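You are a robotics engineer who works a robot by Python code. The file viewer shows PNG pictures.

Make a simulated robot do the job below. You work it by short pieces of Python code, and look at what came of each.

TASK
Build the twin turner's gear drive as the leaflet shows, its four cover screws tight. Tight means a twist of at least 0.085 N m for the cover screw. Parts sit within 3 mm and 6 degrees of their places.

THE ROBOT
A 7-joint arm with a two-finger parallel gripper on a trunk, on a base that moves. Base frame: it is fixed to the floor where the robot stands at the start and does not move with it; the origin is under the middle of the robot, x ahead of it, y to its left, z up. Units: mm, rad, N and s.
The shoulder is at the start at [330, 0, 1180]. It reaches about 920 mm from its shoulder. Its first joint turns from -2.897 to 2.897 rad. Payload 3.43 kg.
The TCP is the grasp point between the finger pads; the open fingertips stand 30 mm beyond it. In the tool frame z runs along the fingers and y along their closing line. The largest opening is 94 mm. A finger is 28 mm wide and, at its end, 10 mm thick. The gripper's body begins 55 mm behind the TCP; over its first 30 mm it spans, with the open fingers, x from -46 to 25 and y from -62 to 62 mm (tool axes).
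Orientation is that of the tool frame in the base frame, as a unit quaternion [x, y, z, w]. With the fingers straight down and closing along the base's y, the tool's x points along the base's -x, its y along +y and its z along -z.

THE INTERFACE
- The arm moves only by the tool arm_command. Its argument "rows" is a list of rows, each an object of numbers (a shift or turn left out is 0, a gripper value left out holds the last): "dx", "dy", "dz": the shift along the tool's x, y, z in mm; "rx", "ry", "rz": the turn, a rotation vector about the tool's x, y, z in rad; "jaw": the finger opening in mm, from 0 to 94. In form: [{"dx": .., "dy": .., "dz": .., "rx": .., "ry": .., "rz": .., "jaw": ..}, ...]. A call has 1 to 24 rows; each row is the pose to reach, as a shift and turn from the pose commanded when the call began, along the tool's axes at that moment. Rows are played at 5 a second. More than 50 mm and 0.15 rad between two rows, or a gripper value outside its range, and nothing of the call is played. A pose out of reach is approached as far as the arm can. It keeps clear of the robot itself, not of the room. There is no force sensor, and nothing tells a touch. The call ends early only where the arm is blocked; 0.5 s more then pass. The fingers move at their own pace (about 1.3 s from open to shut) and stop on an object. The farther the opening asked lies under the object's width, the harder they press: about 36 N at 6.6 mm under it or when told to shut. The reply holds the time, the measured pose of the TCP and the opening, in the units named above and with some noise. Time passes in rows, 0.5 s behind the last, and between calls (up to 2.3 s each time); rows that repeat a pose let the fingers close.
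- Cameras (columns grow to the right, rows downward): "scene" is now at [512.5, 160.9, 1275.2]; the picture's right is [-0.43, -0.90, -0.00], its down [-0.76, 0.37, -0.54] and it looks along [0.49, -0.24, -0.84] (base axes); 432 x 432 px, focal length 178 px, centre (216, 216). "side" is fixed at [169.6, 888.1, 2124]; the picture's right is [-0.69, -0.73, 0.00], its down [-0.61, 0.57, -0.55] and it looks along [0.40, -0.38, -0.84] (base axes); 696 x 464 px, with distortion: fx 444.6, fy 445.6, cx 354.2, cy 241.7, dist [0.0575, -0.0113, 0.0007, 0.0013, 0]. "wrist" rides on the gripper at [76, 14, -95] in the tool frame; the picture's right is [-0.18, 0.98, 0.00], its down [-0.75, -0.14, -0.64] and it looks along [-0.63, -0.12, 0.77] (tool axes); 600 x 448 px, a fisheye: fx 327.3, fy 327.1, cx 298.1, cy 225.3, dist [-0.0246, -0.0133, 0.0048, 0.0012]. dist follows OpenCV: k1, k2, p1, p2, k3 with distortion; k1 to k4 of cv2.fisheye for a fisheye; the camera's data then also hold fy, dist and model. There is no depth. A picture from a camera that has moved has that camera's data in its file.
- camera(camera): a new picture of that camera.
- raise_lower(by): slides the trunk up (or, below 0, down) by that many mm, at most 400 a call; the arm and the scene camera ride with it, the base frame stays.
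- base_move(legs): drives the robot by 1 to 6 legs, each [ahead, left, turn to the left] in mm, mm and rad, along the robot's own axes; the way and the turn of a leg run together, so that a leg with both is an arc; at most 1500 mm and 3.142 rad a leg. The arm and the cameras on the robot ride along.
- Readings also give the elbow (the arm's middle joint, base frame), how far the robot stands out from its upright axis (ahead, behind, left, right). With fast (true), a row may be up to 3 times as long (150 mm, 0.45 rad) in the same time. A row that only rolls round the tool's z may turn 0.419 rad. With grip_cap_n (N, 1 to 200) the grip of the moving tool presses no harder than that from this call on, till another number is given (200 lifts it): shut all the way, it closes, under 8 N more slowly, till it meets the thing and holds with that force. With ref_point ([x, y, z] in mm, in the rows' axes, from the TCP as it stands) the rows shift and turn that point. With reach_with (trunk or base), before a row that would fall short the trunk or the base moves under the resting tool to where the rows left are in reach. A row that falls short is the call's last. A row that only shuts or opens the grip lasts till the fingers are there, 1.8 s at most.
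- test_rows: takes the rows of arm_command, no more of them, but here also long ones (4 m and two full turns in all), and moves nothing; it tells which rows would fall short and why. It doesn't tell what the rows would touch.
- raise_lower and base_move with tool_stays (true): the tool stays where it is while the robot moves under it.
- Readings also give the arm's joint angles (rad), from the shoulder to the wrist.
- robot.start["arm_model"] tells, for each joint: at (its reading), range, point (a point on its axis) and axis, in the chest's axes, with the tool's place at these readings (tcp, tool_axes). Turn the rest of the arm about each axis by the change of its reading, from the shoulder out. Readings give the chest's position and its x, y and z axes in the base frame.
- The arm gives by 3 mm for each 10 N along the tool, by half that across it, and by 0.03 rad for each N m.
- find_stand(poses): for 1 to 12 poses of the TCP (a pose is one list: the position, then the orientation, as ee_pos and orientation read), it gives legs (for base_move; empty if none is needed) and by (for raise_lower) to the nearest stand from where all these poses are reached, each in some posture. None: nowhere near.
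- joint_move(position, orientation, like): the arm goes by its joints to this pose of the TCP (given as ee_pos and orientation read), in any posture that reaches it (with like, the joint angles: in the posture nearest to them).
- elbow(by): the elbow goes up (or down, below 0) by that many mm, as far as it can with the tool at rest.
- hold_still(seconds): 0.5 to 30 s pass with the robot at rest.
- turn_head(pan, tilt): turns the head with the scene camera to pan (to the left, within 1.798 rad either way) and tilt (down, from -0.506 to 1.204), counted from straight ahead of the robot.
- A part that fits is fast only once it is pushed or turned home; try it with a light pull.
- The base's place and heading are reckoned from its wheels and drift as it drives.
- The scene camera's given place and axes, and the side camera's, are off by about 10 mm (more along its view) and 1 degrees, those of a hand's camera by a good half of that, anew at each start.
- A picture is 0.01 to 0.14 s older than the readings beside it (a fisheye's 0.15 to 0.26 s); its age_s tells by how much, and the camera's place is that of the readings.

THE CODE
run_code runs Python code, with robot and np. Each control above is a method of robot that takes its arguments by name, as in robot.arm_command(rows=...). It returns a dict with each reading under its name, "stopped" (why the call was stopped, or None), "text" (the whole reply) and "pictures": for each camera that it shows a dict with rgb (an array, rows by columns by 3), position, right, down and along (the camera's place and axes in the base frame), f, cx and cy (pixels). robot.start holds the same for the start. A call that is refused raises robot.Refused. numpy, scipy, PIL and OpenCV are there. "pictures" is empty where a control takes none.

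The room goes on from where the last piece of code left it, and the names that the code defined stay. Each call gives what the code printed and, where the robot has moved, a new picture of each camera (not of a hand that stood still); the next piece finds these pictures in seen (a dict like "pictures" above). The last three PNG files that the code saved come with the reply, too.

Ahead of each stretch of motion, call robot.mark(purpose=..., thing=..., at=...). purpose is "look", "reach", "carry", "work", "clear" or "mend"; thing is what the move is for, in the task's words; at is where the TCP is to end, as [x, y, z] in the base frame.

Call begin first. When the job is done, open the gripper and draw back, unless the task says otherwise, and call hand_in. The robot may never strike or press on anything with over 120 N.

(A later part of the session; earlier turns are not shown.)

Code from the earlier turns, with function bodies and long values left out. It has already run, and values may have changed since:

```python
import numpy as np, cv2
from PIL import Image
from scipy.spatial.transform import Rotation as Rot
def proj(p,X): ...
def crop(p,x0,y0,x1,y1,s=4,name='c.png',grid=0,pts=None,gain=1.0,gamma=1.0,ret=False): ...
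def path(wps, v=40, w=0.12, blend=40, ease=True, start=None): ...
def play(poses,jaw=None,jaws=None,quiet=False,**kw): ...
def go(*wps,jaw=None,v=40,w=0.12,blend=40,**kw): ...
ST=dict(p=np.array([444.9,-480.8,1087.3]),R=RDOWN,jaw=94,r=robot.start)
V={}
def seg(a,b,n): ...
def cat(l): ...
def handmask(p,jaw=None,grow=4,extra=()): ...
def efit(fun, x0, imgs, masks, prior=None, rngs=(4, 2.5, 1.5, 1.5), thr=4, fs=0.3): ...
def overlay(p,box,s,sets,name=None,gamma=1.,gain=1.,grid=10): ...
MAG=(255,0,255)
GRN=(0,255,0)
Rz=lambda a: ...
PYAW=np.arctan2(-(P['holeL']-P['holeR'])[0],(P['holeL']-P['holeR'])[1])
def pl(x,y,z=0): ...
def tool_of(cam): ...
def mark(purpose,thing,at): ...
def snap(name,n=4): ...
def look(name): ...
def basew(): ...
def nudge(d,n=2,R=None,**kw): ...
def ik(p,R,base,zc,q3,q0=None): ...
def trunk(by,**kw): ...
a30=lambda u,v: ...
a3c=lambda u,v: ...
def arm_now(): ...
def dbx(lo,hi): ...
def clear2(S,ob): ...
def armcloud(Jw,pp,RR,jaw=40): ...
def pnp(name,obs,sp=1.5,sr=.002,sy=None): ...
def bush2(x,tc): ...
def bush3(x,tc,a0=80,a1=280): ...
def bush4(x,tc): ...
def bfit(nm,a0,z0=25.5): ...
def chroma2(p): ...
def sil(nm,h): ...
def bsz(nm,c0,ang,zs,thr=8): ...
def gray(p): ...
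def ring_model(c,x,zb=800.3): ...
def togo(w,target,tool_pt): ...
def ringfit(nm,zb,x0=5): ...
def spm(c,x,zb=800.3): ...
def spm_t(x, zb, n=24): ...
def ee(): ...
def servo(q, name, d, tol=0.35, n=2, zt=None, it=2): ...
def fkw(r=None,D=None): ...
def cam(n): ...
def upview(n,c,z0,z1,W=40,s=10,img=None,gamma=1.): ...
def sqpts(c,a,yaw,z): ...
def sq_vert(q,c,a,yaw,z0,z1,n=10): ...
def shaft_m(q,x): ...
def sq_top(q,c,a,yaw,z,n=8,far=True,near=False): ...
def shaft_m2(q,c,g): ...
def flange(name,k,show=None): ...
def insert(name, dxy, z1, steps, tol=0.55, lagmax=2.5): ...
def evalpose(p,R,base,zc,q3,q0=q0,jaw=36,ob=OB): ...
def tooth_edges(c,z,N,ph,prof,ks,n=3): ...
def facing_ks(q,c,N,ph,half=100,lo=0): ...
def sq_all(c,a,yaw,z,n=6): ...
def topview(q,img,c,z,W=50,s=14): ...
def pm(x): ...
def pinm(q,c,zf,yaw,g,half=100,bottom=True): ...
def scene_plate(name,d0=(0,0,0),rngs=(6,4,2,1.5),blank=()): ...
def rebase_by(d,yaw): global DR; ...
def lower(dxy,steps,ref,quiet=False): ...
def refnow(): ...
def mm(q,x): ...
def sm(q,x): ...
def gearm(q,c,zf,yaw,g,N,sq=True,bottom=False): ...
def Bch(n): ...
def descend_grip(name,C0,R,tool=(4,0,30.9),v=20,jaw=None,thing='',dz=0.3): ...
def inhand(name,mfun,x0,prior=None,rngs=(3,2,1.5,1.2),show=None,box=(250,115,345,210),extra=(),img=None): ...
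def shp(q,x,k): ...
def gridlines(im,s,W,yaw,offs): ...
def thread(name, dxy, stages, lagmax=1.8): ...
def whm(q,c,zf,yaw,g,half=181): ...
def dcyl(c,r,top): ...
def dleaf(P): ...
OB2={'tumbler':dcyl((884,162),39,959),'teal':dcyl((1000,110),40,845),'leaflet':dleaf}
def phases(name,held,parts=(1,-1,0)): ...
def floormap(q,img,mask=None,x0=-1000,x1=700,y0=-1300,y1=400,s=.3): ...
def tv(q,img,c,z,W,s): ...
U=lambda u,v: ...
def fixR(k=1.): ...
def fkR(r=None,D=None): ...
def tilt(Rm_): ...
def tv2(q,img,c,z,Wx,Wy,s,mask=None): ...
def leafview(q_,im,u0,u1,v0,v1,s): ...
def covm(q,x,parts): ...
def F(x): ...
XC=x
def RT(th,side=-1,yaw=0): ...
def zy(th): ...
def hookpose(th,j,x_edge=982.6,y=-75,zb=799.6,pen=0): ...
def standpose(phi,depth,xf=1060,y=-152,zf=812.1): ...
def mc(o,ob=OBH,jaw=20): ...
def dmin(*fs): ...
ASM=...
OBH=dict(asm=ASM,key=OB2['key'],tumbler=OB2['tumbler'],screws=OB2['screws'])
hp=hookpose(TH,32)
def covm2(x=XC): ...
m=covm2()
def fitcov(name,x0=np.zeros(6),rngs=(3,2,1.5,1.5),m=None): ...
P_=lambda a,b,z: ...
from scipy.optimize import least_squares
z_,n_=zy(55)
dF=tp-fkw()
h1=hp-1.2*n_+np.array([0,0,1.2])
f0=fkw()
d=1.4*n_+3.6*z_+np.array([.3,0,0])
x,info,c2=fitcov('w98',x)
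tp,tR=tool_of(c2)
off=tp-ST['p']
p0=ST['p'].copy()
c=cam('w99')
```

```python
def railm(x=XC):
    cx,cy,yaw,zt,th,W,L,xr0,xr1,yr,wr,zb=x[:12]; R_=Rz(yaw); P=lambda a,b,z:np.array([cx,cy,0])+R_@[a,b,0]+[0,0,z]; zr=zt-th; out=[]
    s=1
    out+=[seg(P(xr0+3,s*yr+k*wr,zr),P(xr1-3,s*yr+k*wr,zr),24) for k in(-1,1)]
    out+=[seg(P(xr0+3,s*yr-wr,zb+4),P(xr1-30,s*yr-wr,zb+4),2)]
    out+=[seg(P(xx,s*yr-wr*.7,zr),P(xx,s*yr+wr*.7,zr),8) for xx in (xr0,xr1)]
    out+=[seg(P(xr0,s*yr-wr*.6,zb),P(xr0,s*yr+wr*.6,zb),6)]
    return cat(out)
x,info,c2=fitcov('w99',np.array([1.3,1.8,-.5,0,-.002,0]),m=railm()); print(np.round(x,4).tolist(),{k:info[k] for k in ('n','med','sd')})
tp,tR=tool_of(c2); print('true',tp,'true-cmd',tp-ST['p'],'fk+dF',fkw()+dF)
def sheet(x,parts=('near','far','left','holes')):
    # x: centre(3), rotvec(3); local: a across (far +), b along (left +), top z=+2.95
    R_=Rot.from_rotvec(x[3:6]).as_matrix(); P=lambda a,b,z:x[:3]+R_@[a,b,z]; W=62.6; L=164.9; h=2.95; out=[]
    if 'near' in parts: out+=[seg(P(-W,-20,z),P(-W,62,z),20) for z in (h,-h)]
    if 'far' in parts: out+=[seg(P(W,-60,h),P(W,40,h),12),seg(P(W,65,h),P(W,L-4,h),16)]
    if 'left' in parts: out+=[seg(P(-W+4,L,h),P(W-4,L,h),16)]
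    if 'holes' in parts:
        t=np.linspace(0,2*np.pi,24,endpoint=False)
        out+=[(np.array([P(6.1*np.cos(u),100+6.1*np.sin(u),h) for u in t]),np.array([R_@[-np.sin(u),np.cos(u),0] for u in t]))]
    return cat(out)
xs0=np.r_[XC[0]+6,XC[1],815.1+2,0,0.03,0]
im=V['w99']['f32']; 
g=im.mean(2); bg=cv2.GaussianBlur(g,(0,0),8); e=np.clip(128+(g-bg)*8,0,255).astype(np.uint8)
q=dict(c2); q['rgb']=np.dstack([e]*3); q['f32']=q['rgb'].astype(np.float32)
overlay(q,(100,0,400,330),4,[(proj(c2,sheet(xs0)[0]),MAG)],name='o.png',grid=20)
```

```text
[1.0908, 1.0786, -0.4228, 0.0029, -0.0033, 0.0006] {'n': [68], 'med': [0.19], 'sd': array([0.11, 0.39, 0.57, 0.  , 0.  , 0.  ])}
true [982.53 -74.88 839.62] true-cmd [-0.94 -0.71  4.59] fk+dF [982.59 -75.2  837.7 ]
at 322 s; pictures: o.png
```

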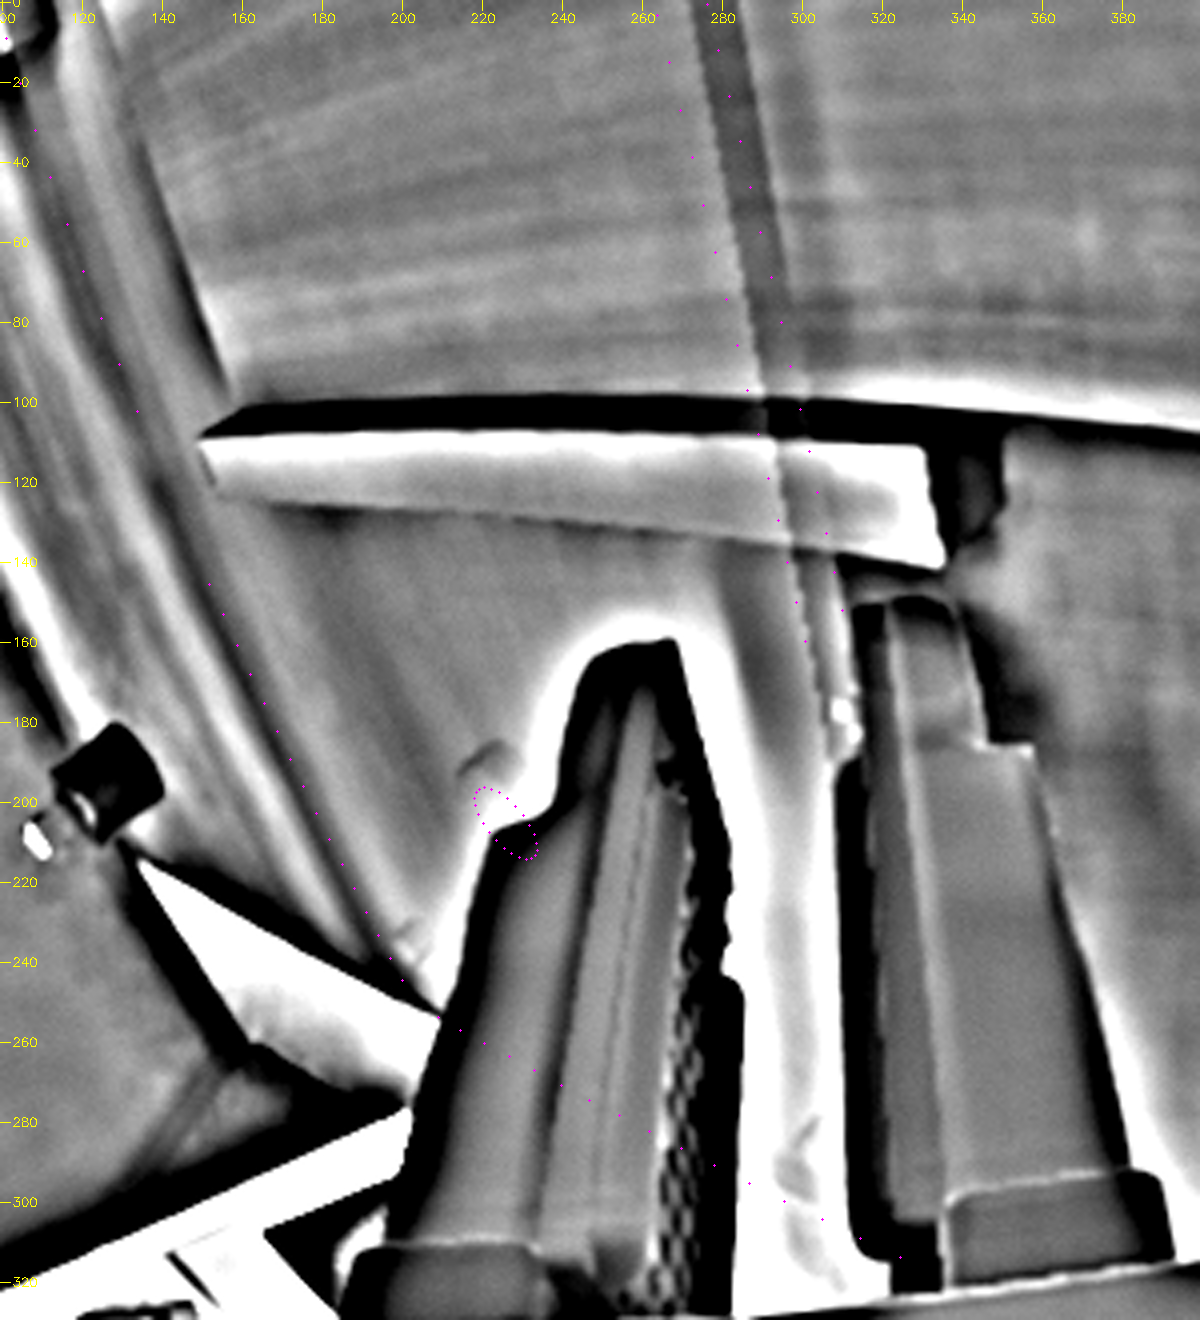

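```python
def enh(name,sig=8,k=8,ch=None):
    im=V[name]['f32']; g=im.mean(2) if ch is None else im[...,0]-im[...,2]
    mk=(~((im[...,1]>im[...,0]*1.05))).astype(np.float32); mk=cv2.erode(mk,np.ones((5,5)))
    bg=cv2.GaussianBlur(g*mk,(0,0),sig)/np.maximum(cv2.GaussianBlur(mk,(0,0),sig),1e-3); e=np.clip(128+(g-bg)*k,0,255).astype(np.uint8)
    q=dict(V[name]); q['rgb']=np.dstack([e]*3); q['f32']=q['rgb'].astype(np.float32); return q
ims=[]
for n,box in (('w97',(180,160,360,330)),('w99',(180,160,360,330))):
    ims.append(np.array(crop(enh(n,6,10),*box,s=4,grid=20,ret=True)))
Image.fromarray(np.hstack(ims)).save('o.png')
x97,_,c97=fitcov('w97',np.array([1.3,1.6,.2,0,0,0]))
Hh=np.array([[XC[0]+a,XC[1]+b,z] for a,b in((0,100),(-47,150),(47,150)) for z in (818,812.1)])
print(proj(c97,Hh))
```

```text
[[234.05 204.02]
 [241.07 197.93]
 [319.28 291.47]
 [324.73 284.22]
 [211.82 244.42]
 [217.18 239.38]]
at 322 s; pictures: o.png
```

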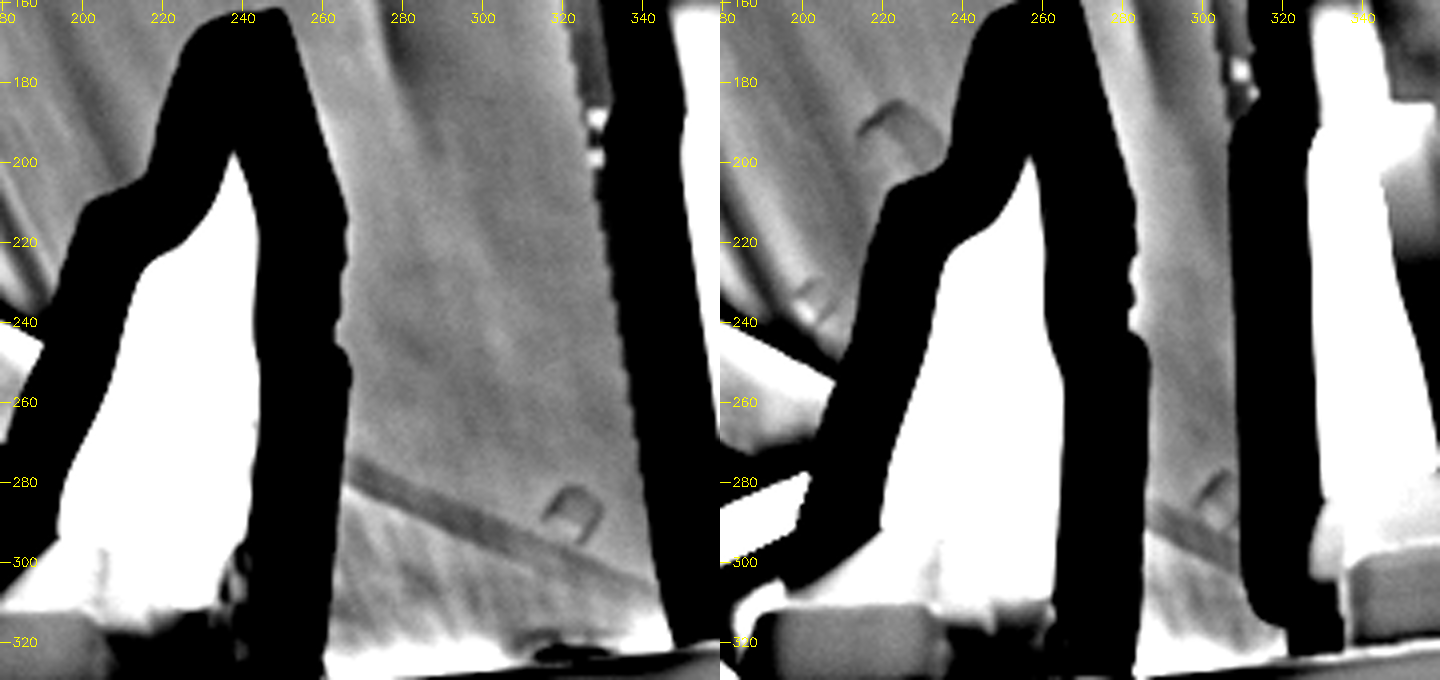

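```python
def sheetpt(x,a,b,z=0): return x[:3]+Rot.from_rotvec(x[3:6]).apply([a,b,z])
def linedist(c,A,B,uvs):
    out=[]
    P=proj(c,np.linspace(A,B,400))
    for uv in uvs:
        i=np.clip(np.argmin(np.linalg.norm(P-uv,axis=1)),1,398); t=P[i+1]-P[i-1]; t/=np.linalg.norm(t); d=uv-P[i]; out.append(d[0]*t[1]-d[1]*t[0])
    return np.array(out)
g=V['w99']['f32'].mean(2)
def edges_row(name,v,u0,u1):
    g=V[name]['f32'].mean(2)[v-2:v+3].mean(0); d=np.gradient(g); i=u0+np.argmin(d[u0:u1]); j=u0+np.argmax(d[u0:u1])
    f=lambda i:i+.5*(d[i-1]-d[i+1])/(d[i-1]-2*d[i]+d[i+1]); return f(i),f(j)
rows=[(v,*edges_row('w99',v,int(266+v*.16),int(294+v*.16))) for v in (10,30,50,70,85,120,128)]; print(np.round(rows,1))
def res(x):
    r=[(proj(c2,[sheetpt(x,-47,150),sheetpt(x,47,150),sheetpt(x,0,100)])-[[304.5,284.5],[203,236],[226,196]]).ravel()/1.0]
    for k,z in((1,2.95),(2,-2.95)):
        r.append(linedist(c2,sheetpt(x,-62.6,-100,z),sheetpt(x,-62.6,100,z),[np.array([q[k],q[0]]) for q in rows])/.5)
    r.append(np.array([(x[1]-XC[1])/4]))
    return np.concatenate(r)
s=least_squares(res,xs0); xs=s.x; print(np.round(xs,3),np.round(s.fun,1), np.sqrt(np.diag(np.linalg.inv(s.jac.T@s.jac))))
E=sheetpt(xs,-62.6,77,-2.95); print('E',E,'in tool',tR.T@(E-tp))
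for b in(-50,50): print([sheetpt(xs,a,b,-2.95) for a in(-62.6,57)])
```

```text
[[ 10.  273.7 286. ]
 [ 30.  277.6 289.7]
 [ 50.  281.6 293.2]
 [ 70.  285.4 296.6]
 [ 85.  288.  306.2]
 [120.  294.6 308.2]
 [128.  296.  310. ]]
[1045.63 -158.24  820.63   -0.01    0.02   -0.04] [ 4.3  2.   0.7 -1.9 -1.6 -0.3  0.8  0.2 -0.2 -0.7 -1.5 -2.2 -2.5 -0.8 -1.4 -2.3 -3.1 10.6  2.   2.7 -1.6] [1.15 0.97 1.6  0.01 0.01 0.01]
E [986.38 -78.63 817.87] in tool [ 3.98  9.46 19.92]
[array([ 980.88, -205.5 ,  819.43]), array([1100.34, -210.71,  817.25])]
[array([ 985.21, -105.6 ,  818.2 ]), array([1104.68, -110.81,  816.03])]
at 322 s; pictures: none, as the robot has not moved
```

```python
def res(x,full=True):
    r=[(proj(c2,[sheetpt(x,-47,150),sheetpt(x,47,150),sheetpt(x,0,100)])-[[304.5,284.5],[203,236],[226,196]]).ravel()/1.0]
    r.append(linedist(c2,sheetpt(x,-62.6,-100,2.95),sheetpt(x,-62.6,100,2.95),[np.array([q[1],q[0]]) for q in rows])/.5)
    r.append(linedist(c2,sheetpt(x,-62.6,-100,-2.95),sheetpt(x,-62.6,100,-2.95),[np.array([q[2],q[0]]) for q in rows[:4]])/.5)
    r.append(linedist(c2,sheetpt(x,-62.6,164.9,0),sheetpt(x,62.6,164.9,0),[np.array([290,290.5]),np.array([304,297.])])/1)
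    return np.concatenate(r)
s=least_squares(res,xs0); xs=s.x; print(np.round(xs,3).tolist(),np.round(s.fun,1), np.sqrt(np.diag(np.linalg.inv(s.jac.T@s.jac))))
E=sheetpt(xs,-62.6,77,-2.95); print('E',E,'in tool',tR.T@(E-tp))
for b in(-50,50): print([sheetpt(xs,a,b,-2.95) for a in(-62.6,57)])
q=enh('w99',6,8); q.update({k:c2[k] for k in('position','right','down','along')})
overlay(q,(100,0,400,330),4,[(proj(c2,sheet(xs)[0]),MAG),(proj(c2,[sheetpt(xs,-47,150),sheetpt(xs,47,150)]),GRN)],name='o.png',grid=20)
```

```text
[1052.104, -153.821, 813.203, 0.023, 0.009, -0.035] [ 0.7  0.1  0.5 -0.5 -0.8  0.1 -0.6 -0.5 -0.1  0.  -0.3  0.3  0.2  0.4  0.5  0.2  0.   0.  -0.2] [1.38 1.11 1.78 0.01 0.01 0.01]
E [992.19 -74.66 812.6 ] in tool [ 0.05  7.83 27.61]
[array([ 987.79, -201.55,  809.66]), array([1107.31, -205.67,  808.58])]
[array([ 991.25, -101.64,  811.97]), array([1110.78, -105.76,  810.89])]
at 322 s; pictures: o.png
```

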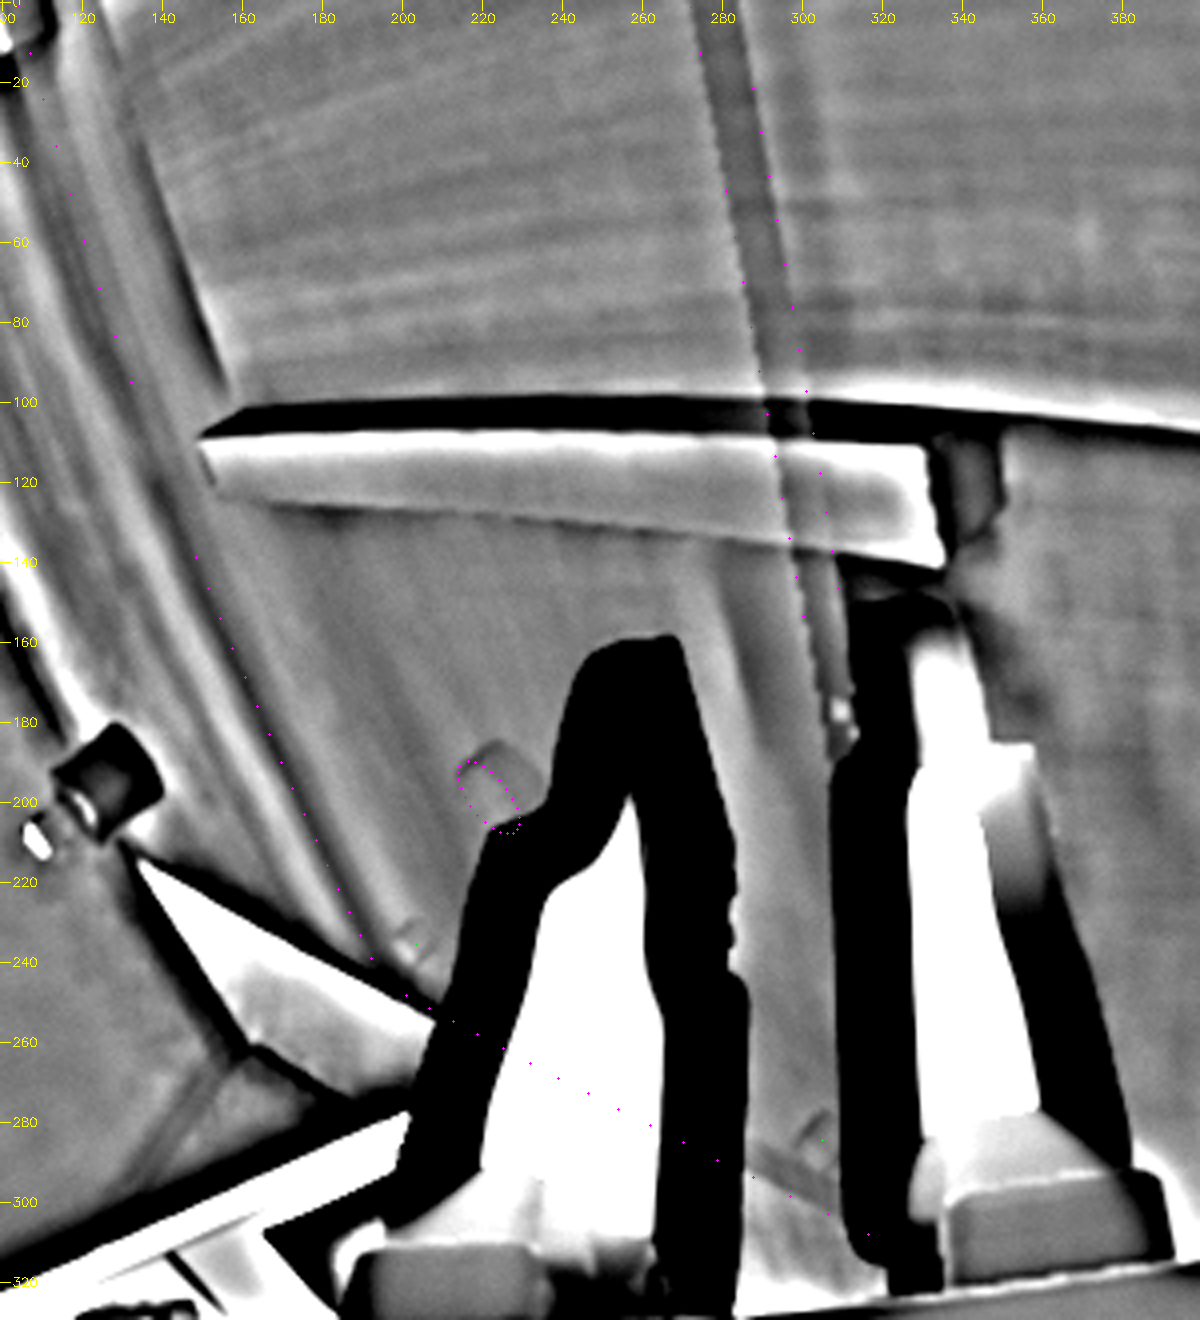

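```python
snap('w100')
r=robot.camera(camera='wrist'); print(r['text'][:200])
for n in('w99','w100'):
    print(np.round([(v,*edges_row(n,v,int(266+v*.16),int(294+v*.16))) for v in (10,30,50,70)],2).tolist())
    g=V[n]['f32'][...,0][168:174].mean(0); print(np.round(g[264:276]),np.round(g[308:318]))
```

```text
taken
[[10.0, 273.67, 286.04], [30.0, 277.59, 289.72], [50.0, 281.56, 293.15], [70.0, 285.37, 296.55]]
[ 50.  49.  49.  50.  49.  50.  68. 104. 141. 159. 165. 165.] [106. 107. 107. 105.  98.  85.  69.  54.  47.  45.]
[[10.0, 273.61, 285.88], [30.0, 277.65, 289.67], [50.0, 281.56, 293.13], [70.0, 285.31, 296.55]]
[ 53.  52.  52.  52.  52.  52.  70. 107. 145. 166. 172. 174.] [111. 112. 112. 110. 103.  90.  73.  58.  49.  47.]
at 324 s; pictures: none, as the robot has not moved
```

```python
off=np.array([-.9,-.7,4.3])
def hinge(al,xf,d=6,th=55,y=-75):
    z_,n_=zy(th); a=np.radians(al); w=np.radians(th-al); j=5.9/np.cos(w)+d*np.tan(w)
    E=np.array([xf-125.2*np.cos(a),y,812.1+125.2*np.sin(a)]); return E+(d-30.9)*z_+n_*j/2
print(hinge(1,1115.5),tp)
als=[4,8,13,18,23,28]; xfs=[1115,1113.5,1111,1107.5,1103,1098]
P=[(hinge(a,xf)-off,RT(55)) for a,xf in zip(als,xfs)]; print([np.round(p[0]+off,1).tolist() for p in P])
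mark('work','clear cover',P[-1][0]+off)
poses=path(P,v=6,blend=0); print(len(poses))
r=play(poses,jaw=0,grip_cap_n=14)
look('w101')
```

```text
[983.53 -75.   839.93] [982.53 -74.88 839.62]
[[982.7, -75.0, 846.0], [981.4, -75.0, 854.2], [980.2, -75.0, 864.5], [979.0, -75.0, 874.6], [977.9, -75.0, 884.5], [977.1, -75.0, 894.1]]
12
 t 326.7 ee [976.63 -76.22 895.2 ] ee-cmd [-1.4  -1.92  5.45] rot [0.007, -0.0, -0.003] jaw 0.0 q [0.48, 1.74, -2.11, 1.78, 0.92, -1.04, 0.25] 
 t 327.2 ee [976.74 -76.02 895.1 ] ee-cmd [-1.29 -1.72  5.35] rot [0.007, -0.0, -0.003] jaw 0.0 q [0.48, 1.74, -2.11, 1.78, 0.92, -1.04, 0.25]
at 327 s; pictures: scene, wrist, side
```

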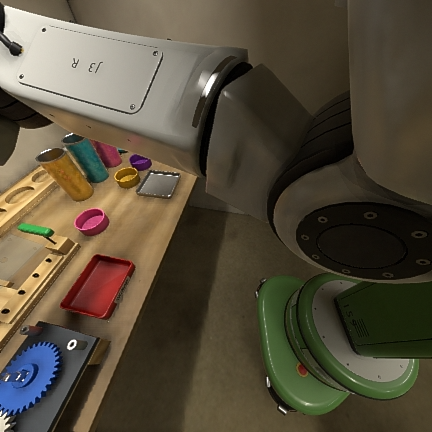

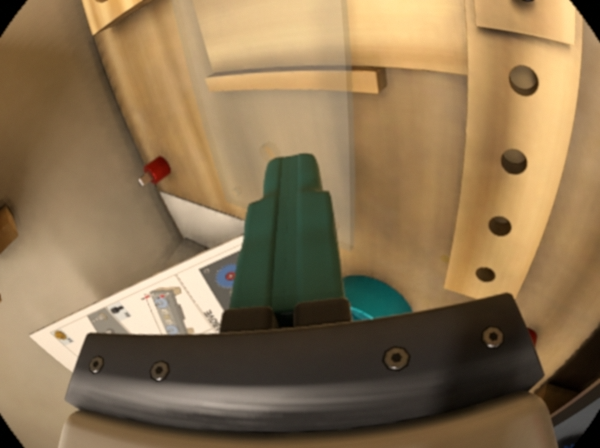

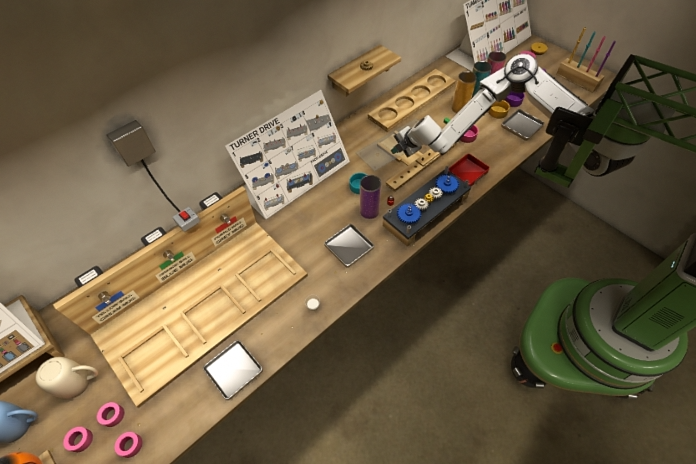

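```python
print(OBH.keys(), OB2.keys(), ASM.keys() if hasattr(ASM,'keys') else ASM)
x,info,c2=fitcov('w101',np.array([1.3,1.8,-.5,0,-.002,0]),m=railm(),rngs=(4,3,2,1.5)); print(np.round(x,4).tolist(),{k:info[k] for k in ('n','med','sd')})
tp,tR=tool_of(c2); print('true',tp,'true-cmd',tp-ST['p'],'fk+dF',fkw()+dF)
q=enh('w101',6,6); q.update({k:c2[k] for k in('position','right','down','along')})
xs1=np.r_[1060,-154,815.1,0,0,-.04]
overlay(q,(130,0,430,300),4,[(proj(c2,sheet(xs1)[0]),MAG),(proj(c2,railm()[0]),GRN)],name='o.png',grid=20)
```

```text
dict_keys(['asm', 'key', 'tumbler', 'screws']) dict_keys(['tumbler', 'teal', 'leaflet', 'ytumb', 'pink', 'key', 'plate', 'shL', 'shR', 'rack', 'screws', 'bench']) <function dmin.<locals>.<lambda> at 0x7f780a517880>
[0.6928, 1.3473, 0.4008, 0.0024, 0.0011, 0.0016] {'n': [72], 'med': [0.12], 'sd': array([0.27, 0.59, 0.71, 0.  , 0.  , 0.  ])}
true [976.75 -75.34 894.62] true-cmd [-1.29 -1.04  4.87] fk+dF [977.67 -76.55 892.36]
at 327 s; pictures: o.png
```

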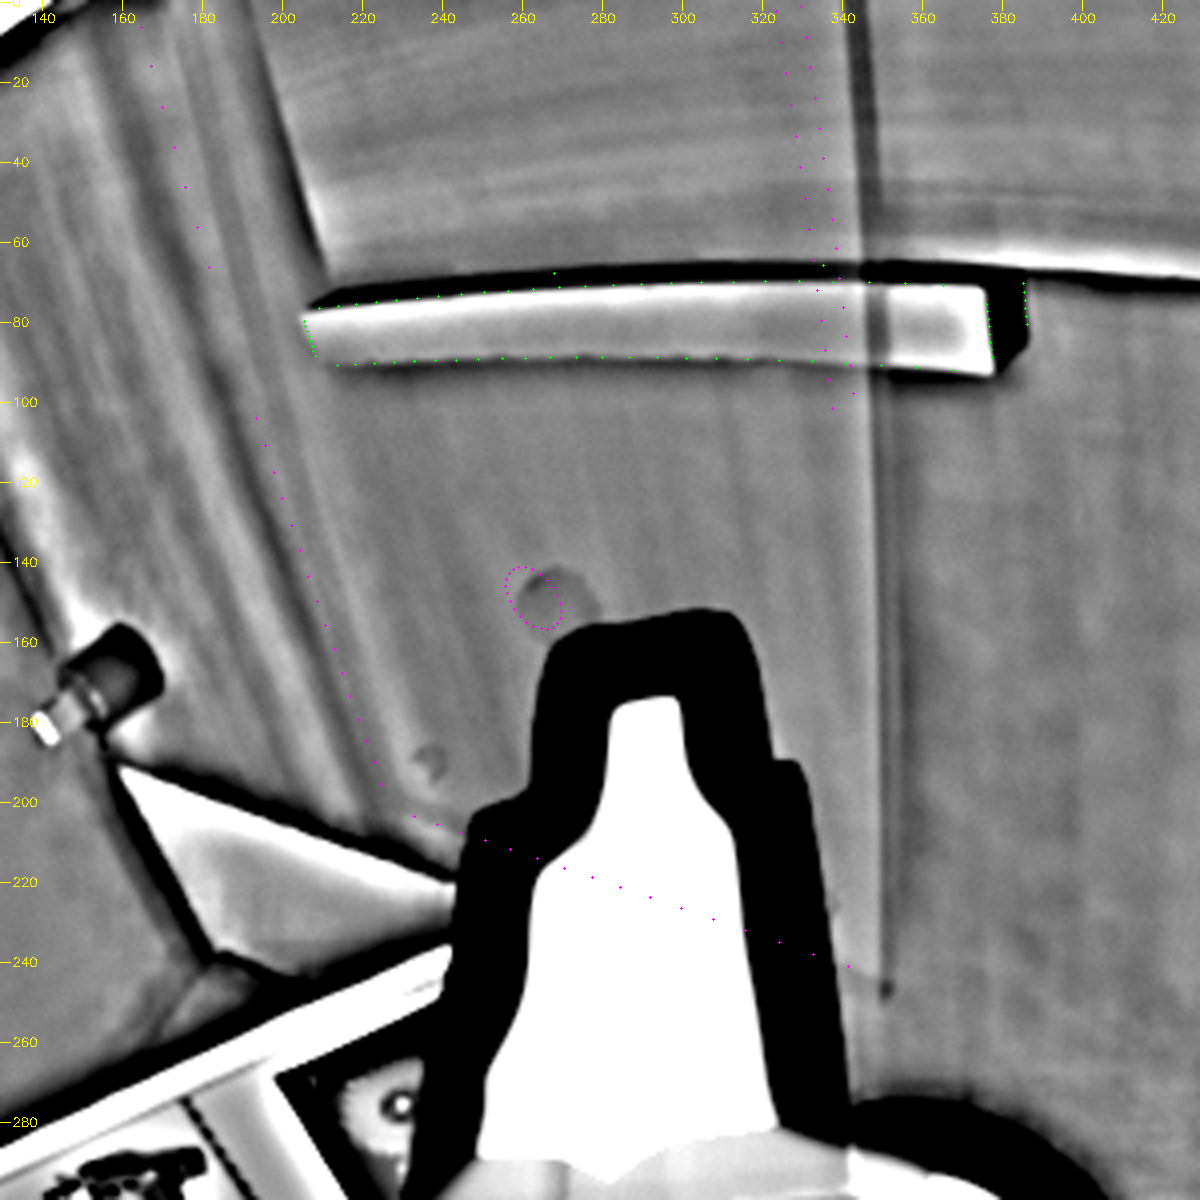

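```python
def fitflat(name,c2,x0,parts=('near','holes'),rngs=(2.5,1.5,1.5)):
    f=lambda x:[(c2,*sheet2(np.r_[x[0],x[1],815.1,0,0,x[2]]))]
    return efit(f,np.array(x0,float),[V[name]['f32']],[handmask(V[name])],prior=lambda x:(x-x0)/[3,3,.03],rngs=rngs,thr=1.5)
r101=[(v,*edges_row('w101',v,int(336+v*.045),int(356+v*.045))) for v in (10,25,40,55)]+[(v,*edges_row('w101',v,340,356)) for v in(110,140,170,200,225)]; print(np.round(r101,1))
def res(x):
    X=np.r_[x[0],x[1],815.1,0,0,x[2]]
    r=[(proj(c2,[sheetpt(X,-62.6,164.9),sheetpt(X,47,150),sheetpt(X,0,100)])-[[351,247],[237,190.5],[269,150.5]]).ravel()/1.0]
    r.append(linedist(c2,sheetpt(X,-62.6,-100,2.95),sheetpt(X,-62.6,160,2.95),[np.array([q[1],q[0]]) for q in r101])/.5)
    return np.concatenate(r)
s=least_squares(res,[1053,-154,-.05]); print(s.x.tolist(),np.round(s.fun,1)); CV=np.r_[s.x[0],s.x[1],815.1,0,0,s.x[2]]
for b in(165,77,0,-77,-165): print(b,sheetpt(CV,-62.6,b,-2.95),sheetpt(CV,62.6,b,-2.95))
print(basew(), ST['r']['chest position'])
Image.fromarray(np.hstack([np.array(crop(V[n],0,0,600,448,s=1.5,ret=True)) for n in('w60','w65')])).save('o.png')
```

```text
[[ 10.  341.2 347.2]
 [ 25.  342.3 348.4]
 [ 40.  343.5 349.4]
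 [ 55.  344.5 357.3]
 [110.  347.2 343.5]
 [140.  348.3 344.8]
 [170.  349.1 345.9]
 [200.  349.4 339.3]
 [225.  349.6 338.7]]
[1051.1505286511956, -150.7821588565296, -0.1038667036975623] [ 0.4  0.2 -0.6 -0.7  0.2  0.5  0.  -0.1  0.1  0.1 -0.  -0.   0.  -0.2  0.1]
165 [1006.     19.82  812.15] [1130.52    6.84  812.15]
77 [996.87 -67.71 812.15] [1121.4   -80.69  812.15]
0 [ 988.89 -144.29  812.15] [1113.41 -157.27  812.15]
-77 [ 980.9  -220.88  812.15] [1105.43 -233.86  812.15]
-165 [ 971.78 -308.4   812.15] [1096.31 -321.38  812.15]
[  44.51 -353.63    0.19] [385.3, -279.3, 1156.5]
at 327 s; pictures: o.png
```

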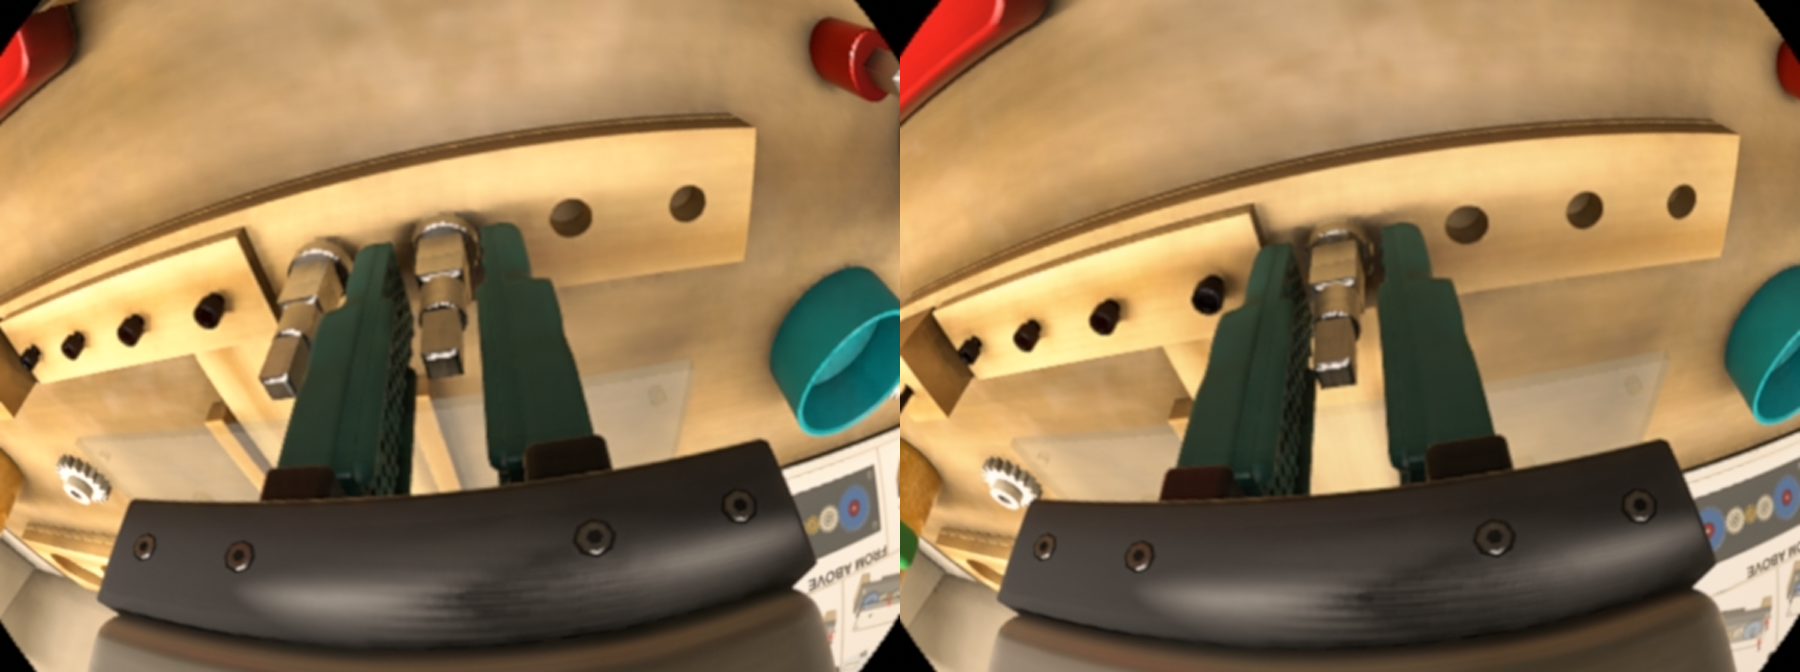

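```python
LIM=np.array([j['range'] for j in robot.start['arm_model']['joints']]) if 'joints' in robot.start['arm_model'] else None
print(LIM if LIM is not None else robot.start['arm_model'])
Jw,pp,RR=arm_now(); print(pp); 
for a,b in Jw: print(np.round(a),np.round(b,2), np.round(RR.T@(a-pp)))
for k,f in OB2.items(): print(k,[c.cell_contents for c in f.__closure__])
for k,f in OBH.items(): print(k,[c.cell_contents for c in f.__closure__] if k!='asm' else [[c.cell_contents for c in g.__closure__] for g in f.__closure__[0].cell_contents])
print(clear2(armcloud(Jw,pp,RR,0),OBH))
```

```text
{'at': [2.11569, 1.45054, -1.14406, 1.97449, 1.62734, -2.00992, -0.15446], 'range': [[-2.86234, 2.86234], [-1.15192, 2.16421], [-2.56563, 2.56563], [0.03491, 2.56563], [-2.86234, 2.86234], [-2.00713, 2.00713], [-3.00197, 3.00197]], 'point': [[-0.1, 0.1, 100.2], [-0.1, 0.1, 0.2], [-57.4, -94.4, -13.1], [-162.7, -334.2, -28.9], [-75.2, -385.7, 17.8], [114.9, -480.7, 112.9], [114.9, -480.7, 42.9]], 'axis': [[0.0001, -0.0001, -1.0], [-0.8552, 0.5183, -0.0001], [-0.5145, -0.849, -0.12], [-0.4107, 0.1212, 0.9037], [0.8943, -0.1393, 0.4251], [-0.1539, -0.9881, -0.0001], [-0.0001, 0.0001, -1.0]], 'slides': [False, False, False, False, False, False, False], 'tcp': [114.9, -480.7, -92.1], 'tool_axes': [[-1.0, 0.0001, 0.0001], [0.0001, 1.0, 0.0001], [-0.0001, 0.0001, -1.0]]}
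[975.72 -76.47 893.64]
[ 369. -291. 1257.] [-0. -0. -1.] [ 215.  289. -645.]
[ 369. -291. 1157.] [-0.28 -0.96  0.  ] [ 216.  346. -563.]
[ 474. -322. 1175.] [ 0.95 -0.28  0.16] [ 247.  249. -518.]
[ 732. -365. 1198.] [0.01 0.53 0.85] [ 288.   24. -390.]
[ 781. -280. 1144.] [ 0.12  0.84 -0.53] [ 203.   15. -317.]
[ 859.  -77. 1062.] [0.8  0.24 0.56] [   0.    0. -205.]
[ 899.  -77. 1004.] [ 0.57  0.   -0.82] [   0.    0. -135.]
tumbler [(884, 162), 39, 959]
teal [(1000, 110), 40, 845]
Traceback (most recent call last):
  File "code203", line 5, in <module>
    for k,f in OB2.items(): print(k,[c.cell_contents for c in f.__closure__])
                                                              ^^^^^^^^^^^^^
TypeError: 'NoneType' object is not iterable
at 327 s; pictures: none, as the robot has not moved
```

```python
LIM=np.array(robot.start['arm_model']['range'])
for nm,D_ in(('OB2',OB2),('OBH',OBH)):
  for k,f in D_.items():
    try: print(nm,k,[c.cell_contents for c in f.__closure__])
    except Exception: print(nm,k,'-')
print(clear2(armcloud(Jw,pp,RR,0),OBH))
qn=np.array(ST['r']['joint angles']); B0=basew()
def hookp(th,E,yaw,d,j):
    z_,n_=zy(th); Ry=Rz(np.radians(yaw)); return np.array(E)+Ry@((d-30.9)*z_+n_*j/2)
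def inlim(q,m=0.03): return bool(np.all(q>LIM[:,0]+m)&np.all(q<LIM[:,1]-m))
OBX={k:OBH[k] for k in('asm','key','tumbler')}
for th in(55,45,40,35):
  for flip in(0,1):
    best=None
    for zc in(1100,1160,1220,1280):
      for q3 in(-2.5,-2.3,-2.1,-1.8,-1.5):
        q0_=qn.copy(); 
        if flip: q0_[4]-=np.pi; q0_[5]*=-1
        R=RT(th,1 if flip else -1,-6); p=hookp(th,[996.5,-72,812.1],-6,10,18)
        o=ik(p,R,B0,zc,q3,q0_)
        if o[1]>0.5 or not inlim(o[0]): continue
        c_=mc(o,OBX,18)
        if best is None or c_[0]>best[0][0]: best=(c_,zc,np.round(o[0],2))
    print(th,flip,best)
```

```text
OB2 tumbler [(884, 162), 39, 959]
OB2 teal [(1000, 110), 40, 845]
OB2 leaflet -
OB2 ytumb [(1020, -525), 40, 960]
OB2 pink [(888, -405), 40, 845]
OB2 key [(958, -298, 927), (862, -322, 800)]
OB2 plate [(804, 179, 895), (674, -155, 800)]
OB2 shL [array([740.46, 112.23]), 7, 920]
OB2 shR [array([737.41, -87.74]), 7, 920]
OB2 rack [(936, 24, 816.5), (885, -335, 800)]
OB2 screws [(928, -135, 831), (893, -295, 800)]
OB2 bench [(1300, 1500, 800), (646, -1200, 750)]
OBH asm [(<function dbx.<locals>.<lambda> at 0x7f780a4d3f60>, <function dcyl.<locals>.<lambda> at 0x7f780a4d14e0>, <function dcyl.<locals>.<lambda> at 0x7f780a4d2520>, <function dcyl.<locals>.<lambda> at 0x7f780a4d37e0>, <function dcyl.<locals>.<lambda> at 0x7f780a4d3100>, <function dcyl.<locals>.<lambda> at 0x7f780a4d1bc0>, <function dcyl.<locals>.<lambda> at 0x7f780a4d3c40>, <function dcyl.<locals>.<lambda> at 0x7f780a4d2de0>, <function dcyl.<locals>.<lambda> at 0x7f780a4d36a0>, <function dcyl.<locals>.<lambda> at 0x7f780a4d2c00>, <function dcyl.<locals>.<lambda> at 0x7f780a4d34c0>, <function dcyl.<locals>.<lambda> at 0x7f780a5145e0>, <function dcyl.<locals>.<lambda> at 0x7f780a515440>, <function dcyl.<locals>.<lambda>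 at 0x7f780a517b00>, <function dcyl.<locals>.<lambda> at 0x7f780a517f60>, <function dcyl.<locals>.<lambda> at 0x7f780a516520>)]
OBH key [(958, -298, 927), (862, -322, 800)]
OBH tumbler [(884, 162), 39, 959]
OBH screws [(928, -135, 831), (893, -295, 800)]
{'asm': (78, 'wrist'), 'key': (120, 'cam'), 'tumbler': (153, 'body'), 'screws': (78, 'finger')}
55 0 ((51, 'asm', 'wrist'), 1160, array([ 0.23,  1.82, -2.5 ,  1.63,  0.98, -0.79,  0.55]))
55 1 ((89, 'asm', 'body'), 1100, array([ 0.16,  1.97, -2.5 ,  1.29, -1.57,  0.7 , -0.06]))
45 0 ((17, 'asm', 'wrist'), 1160, array([ 0.25,  1.77, -2.5 ,  1.68,  0.7 , -0.94,  0.74]))
45 1 ((70, 'asm', 'wrist'), 1100, array([ 0.33,  1.79, -2.1 ,  1.43, -2.15,  1.03,  0.15]))
40 0 ((3, 'asm', 'wrist'), 1100, array([ 0.25,  1.9 , -2.5 ,  1.78,  0.69, -1.  ,  0.8 ]))
40 1 ((52, 'asm', 'wrist'), 1100, array([ 0.32,  1.78, -2.1 ,  1.48, -2.28,  1.08,  0.26]))
35 0 ((0, 'asm', 'wrist'), 1100, array([ 0.26,  1.86, -2.5 ,  1.79,  0.59, -1.09,  0.85]))
35 1 ((33, 'asm', 'wrist'), 1100, array([ 0.32,  1.76, -2.1 ,  1.53, -2.41,  1.15,  0.35]))
at 327 s; pictures: none, as the robot has not moved
```

```python
OBA=dict(OBH); OBA.update({k:OB2[k] for k in('teal','ytumb','pink','leaflet')})
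qf=np.array([0.32,1.78,-2.1,1.48,-2.28,1.08,0.26])
def scan(p,R,base,zcs=(1160,),q3s=(-2.4,-2.1,-1.8,-1.5),q0_=qf,ob=OBA,jaw=18):
    for zc in zcs:
        for q3 in q3s:
            o=ik(np.array(p,float),R,base,zc,q3,q0_)
            print('  ',zc,q3,np.round(o[0],2).tolist(),'err %.1f'%o[1],inlim(o[0]),mc(o,ob,jaw), 'elbow',np.round(o[2][3][0]))
R=RT(39,1,-6); p=hookp(39,[996.2,-75,812.1],-6,10.5,16); print('hook',p); scan(p,R,B0,(1160,))
o=ik(p,R,B0,1160,-2.1,qf); S=armcloud(*o[2:],16); print(clear2(S,OB2)); print('body low',S['body'][np.argsort(S['body'][:,2])[:4]])
print('stand'); scan([1010,-105,940],RT(90,1,0),B0)
print('stand85'); scan([1010,-105,940],RT(85,1,0),B0)
print('carry'); scan([900,-105,1050],RT(30,1,0),B0)
for b in((-130,-300,.19),(-200,-250,0),(-200,-200,0),(-200,-300,0.19),(-150,-350,0.4)):
    print('place',b); scan(pl(-66.4,48,35.5),RT(0,1,np.degrees(PYAW)),b,q3s=(-2.1,-1.5),ob={'asm':ASM})
```

```text
hook [985.44 -73.87 831.16]
   1160 -2.4 [0.15, 1.79, -2.4, 1.41, -2.28, 0.94, 0.5] err 0.0 True (23, 'screws', 'body') elbow [ 735. -251. 1214.]
   1160 -2.1 [0.32, 1.63, -2.1, 1.43, -2.44, 1.1, 0.3] err 0.0 True (23, 'screws', 'body') elbow [ 741. -305. 1165.]
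   1160 -1.8 [0.45, 1.41, -1.8, 1.47, -2.63, 1.25, 0.06] err 0.0 True (23, 'screws', 'body') elbow [ 731. -348. 1094.]
   1160 -1.5 [0.52, 1.15, -1.5, 1.51, -2.86, 1.36, -0.23] err 0.0 False (23, 'screws', 'body') elbow [ 702. -364. 1011.]
{'tumbler': (86, 'cam'), 'teal': (72, 'cam'), 'leaflet': (150, 'finger'), 'ytumb': (291, 'elbow'), 'pink': (254, 'body'), 'key': (152, 'fore'), 'plate': (17, 'wrist'), 'shL': (144, 'wrist'), 'shR': (47, 'wrist'), 'rack': (11, 'body'), 'screws': (23, 'body'), 'bench': (0, 'finger')}
body low [[ 907.46 -111.93  827.69]
 [ 909.65  -91.04  827.69]
 [ 912.26  -66.18  827.69]
 [ 914.88  -41.31  827.69]]
stand
   1160 -2.4 [0.23, 1.8, -2.4, 0.72, -0.76, 1.26, -1.12] err 0.0 True (101, 'screws', 'finger') elbow [ 737. -279. 1218.]
   1160 -2.1 [0.28, 1.71, -2.1, 0.68, -1.06, 1.37, -1.07] err 0.0 True (101, 'screws', 'finger') elbow [ 740. -290. 1194.]
   1160 -1.8 [0.3, 1.62, -1.8, 0.66, -1.36, 1.47, -1.04] err 0.0 True (101, 'screws', 'finger') elbow [ 741. -295. 1170.]
   1160 -1.5 [0.31, 1.53, -1.5, 0.65, -1.65, 1.58, -1.03] err 0.0 True (101, 'screws', 'finger') elbow [ 741. -297. 1146.]
stand85
   1160 -2.4 [0.26, 1.85, -2.4, 0.85, -0.81, 1.14, -1.05] err 0.0 True (101, 'screws', 'finger') elbow [ 734. -291. 1237.]
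   1160 -2.1 [0.32, 1.75, -2.1, 0.82, -1.11, 1.26, -0.98] err 0.0 True (101, 'screws', 'finger') elbow [ 738. -307. 1208.]
   1160 -1.8 [0.36, 1.64, -1.8, 0.8, -1.41, 1.39, -0.95] err 0.0 True (101, 'screws', 'finger') elbow [ 740. -316. 1177.]
   1160 -1.5 [0.37, 1.52, -1.5, 0.8, -1.71, 1.52, -0.95] err 0.0 True (101, 'screws', 'finger') elbow [ 740. -318. 1145.]
carry
   1160 -2.4 [0.22, 2.43, -2.4, 2.0, -2.2, 0.93, 0.71] err 0.0 False (142, 'asm', 'body') elbow [ 632. -272. 1424.]
   1160 -2.1 [0.43, 2.28, -2.1, 2.0, -2.24, 1.09, 0.53] err 0.0 False (142, 'asm', 'body') elbow [ 661. -329. 1389.]
   1160 -1.8 [0.6, 2.03, -1.8, 2.02, -2.33, 1.31, 0.3] err 0.0 True (142, 'asm', 'body') elbow [ 691. -391. 1318.]
   1160 -1.5 [0.69, 1.66, -1.5, 2.04, -2.5, 1.56, -0.03] err 0.0 True (142, 'asm', 'body') elbow [ 711. -435. 1198.]
place (-130, -300, 0.19)
   1160 -2.1 [0.12, 1.49, -2.1, 1.86, -3.17, 1.97, 0.52] err 0.0 False (9, 'asm', 'finger') elbow [ 559. -179. 1113.]
   1160 -1.5 [0.52, 0.6, -1.5, 2.01, -4.01, 1.47, -0.4] err 0.0 False (9, 'asm', 'finger') elbow [ 407. -270.  856.]
place (-200, -250, 0)
   1160 -2.1 [-0.08, 1.51, -2.1, 1.67, -3.14, 1.78, 0.53] err 0.0 False (9, 'asm', 'finger') elbow [ 496. -187. 1120.]
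   1160 -1.5 [0.21, 0.85, -1.5, 1.8, -3.83, 1.51, -0.2] err 0.0 False (9, 'asm', 'finger') elbow [ 413. -272.  918.]
place (-200, -200, 0)
   1160 -2.1 [0.06, 1.5, -2.1, 1.8, -3.22, 1.79, 0.51] err 0.0 False (9, 'asm', 'finger') elbow [ 500. -190. 1117.]
   1160 -1.5 [0.41, 0.73, -1.5, 1.92, -3.88, 1.38, -0.31] err 0.0 False (9, 'asm', 'finger') elbow [ 373. -264.  885.]
place (-200, -300, 0.19)
   1160 -2.1 [0.14, 1.51, -2.1, 1.68, -3.16, 1.77, 0.53] err 0.0 False (9, 'asm', 'finger') elbow [ 492. -188. 1120.]
   1160 -1.5 [0.44, 0.84, -1.5, 1.82, -3.83, 1.47, -0.22] err 0.0 False (9, 'asm', 'finger') elbow [ 402. -271.  914.]
place (-150, -350, 0.4)
   1160 -2.1 [0.39, 1.5, -2.1, 1.81, -3.19, 1.86, 0.52] err 0.0 False (9, 'asm', 'finger') elbow [ 523. -187. 1116.]
   1160 -1.5 [0.75, 0.7, -1.5, 1.94, -3.92, 1.44, -0.33] err 0.0 False (9, 'asm', 'finger') elbow [ 394. -269.  879.]
at 327 s; pictures: none, as the robot has not moved
```

```python
Rp=RT(0,1,np.degrees(PYAW)); pp_=pl(-66.4,48,35.5); out=[]
def marg(q): return float(np.min(np.minimum(q-LIM[:,0],LIM[:,1]-q)))
for b in [(x_,y_,h_) for x_ in(-50,-130,-200,-280) for y_ in(-500,-420,-350,-280) for h_ in(0.19,)]:
    for zc in(950,1050,1160):
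        for q3 in(-2.4,-2.1,-1.8,-1.5):
            o=ik(pp_,Rp,b,zc,q3,np.array([0.1,1.5,q3,1.7,-2.7,1.5,0.5]))
            if o[1]<.5 and o[0][5]>0: out.append((round(marg(o[0]),2),b,zc,np.round(o[0],2).tolist(),np.round(o[2][3][0]).tolist()))
out.sort(reverse=True)
for o in out[:25]: print(o)
```

```text
(0.23, (-130, -500, 0.19), 950, [-0.37, 1.94, -2.1, 1.35, -2.57, 1.71, 0.39], [477.0, -223.0, 1065.0])
(0.23, (-200, -500, 0.19), 950, [-0.33, 1.88, -2.1, 1.17, -2.63, 1.53, 0.33], [419.0, -230.0, 1046.0])
(0.19, (-280, -500, 0.19), 950, [-0.35, 1.8, -2.1, 0.85, -2.68, 1.29, 0.23], [341.0, -221.0, 1015.0])
(0.18, (-200, -420, 0.19), 950, [-0.14, 1.98, -2.1, 1.49, -2.62, 1.6, 0.44], [443.0, -213.0, 1080.0])
(0.17, (-50, -500, 0.19), 1160, [-0.64, 1.63, -2.4, 1.21, -2.51, 1.79, 0.76], [506.0, -146.0, 1153.0])
(0.17, (-50, -500, 0.19), 1050, [-0.61, 1.89, -2.4, 1.39, -2.37, 1.78, 0.7], [508.0, -161.0, 1138.0])
(0.17, (-130, -350, 0.19), 1050, [-0.25, 1.99, -2.4, 1.78, -2.52, 1.77, 0.86], [501.0, -117.0, 1175.0])
(0.17, (-130, -420, 0.19), 1160, [-0.39, 1.66, -2.4, 1.4, -2.65, 1.75, 0.8], [491.0, -132.0, 1167.0])
(0.17, (-130, -420, 0.19), 1050, [-0.37, 1.93, -2.4, 1.56, -2.49, 1.71, 0.76], [482.0, -145.0, 1156.0])
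(0.17, (-130, -500, 0.19), 1160, [-0.57, 1.59, -2.4, 1.05, -2.59, 1.61, 0.68], [446.0, -164.0, 1140.0])
(0.17, (-130, -500, 0.19), 1050, [-0.53, 1.84, -2.4, 1.24, -2.46, 1.62, 0.62], [453.0, -179.0, 1123.0])
(0.17, (-200, -280, 0.19), 1050, [-0.03, 2.0, -2.4, 1.82, -2.68, 1.65, 0.86], [459.0, -116.0, 1178.0])
(0.17, (-200, -350, 0.19), 1050, [-0.17, 1.95, -2.4, 1.62, -2.61, 1.61, 0.78], [447.0, -137.0, 1162.0])
(0.17, (-200, -420, 0.19), 1050, [-0.31, 1.89, -2.4, 1.39, -2.56, 1.56, 0.69], [428.0, -161.0, 1139.0])
(0.17, (-200, -500, 0.19), 1160, [-0.54, 1.53, -2.4, 0.81, -2.63, 1.42, 0.61], [382.0, -171.0, 1117.0])
(0.17, (-200, -500, 0.19), 1050, [-0.48, 1.78, -2.4, 1.05, -2.52, 1.46, 0.55], [397.0, -189.0, 1102.0])
(0.17, (-200, -500, 0.19), 950, [-0.46, 1.98, -2.4, 1.12, -2.4, 1.42, 0.46], [389.0, -206.0, 1074.0])
(0.17, (-280, -350, 0.19), 1050, [-0.13, 1.88, -2.4, 1.38, -2.68, 1.41, 0.69], [379.0, -149.0, 1138.0])
(0.17, (-280, -420, 0.19), 1050, [-0.28, 1.81, -2.4, 1.13, -2.62, 1.35, 0.59], [360.0, -168.0, 1111.0])
(0.17, (-280, -420, 0.19), 950, [-0.13, 1.9, -2.1, 1.23, -2.69, 1.39, 0.36], [373.0, -215.0, 1053.0])
(0.17, (-280, -500, 0.19), 1050, [-0.49, 1.67, -2.4, 0.69, -2.55, 1.21, 0.43], [318.0, -185.0, 1060.0])
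(0.17, (-280, -500, 0.19), 950, [-0.45, 1.87, -2.4, 0.8, -2.44, 1.21, 0.33], [321.0, -201.0, 1032.0])
(0.16, (-280, -350, 0.19), 950, [0.04, 1.98, -2.1, 1.47, -2.71, 1.43, 0.44], [384.0, -203.0, 1079.0])
(0.15, (-200, -420, 0.19), 1160, [-0.34, 1.63, -2.4, 1.22, -2.71, 1.57, 0.73], [432.0, -146.0, 1154.0])
(0.15, (-280, -420, 0.19), 950, [-0.26, 2.01, -2.4, 1.2, -2.48, 1.29, 0.51], [346.0, -183.0, 1083.0])
at 327 s; pictures: none, as the robot has not moved
```

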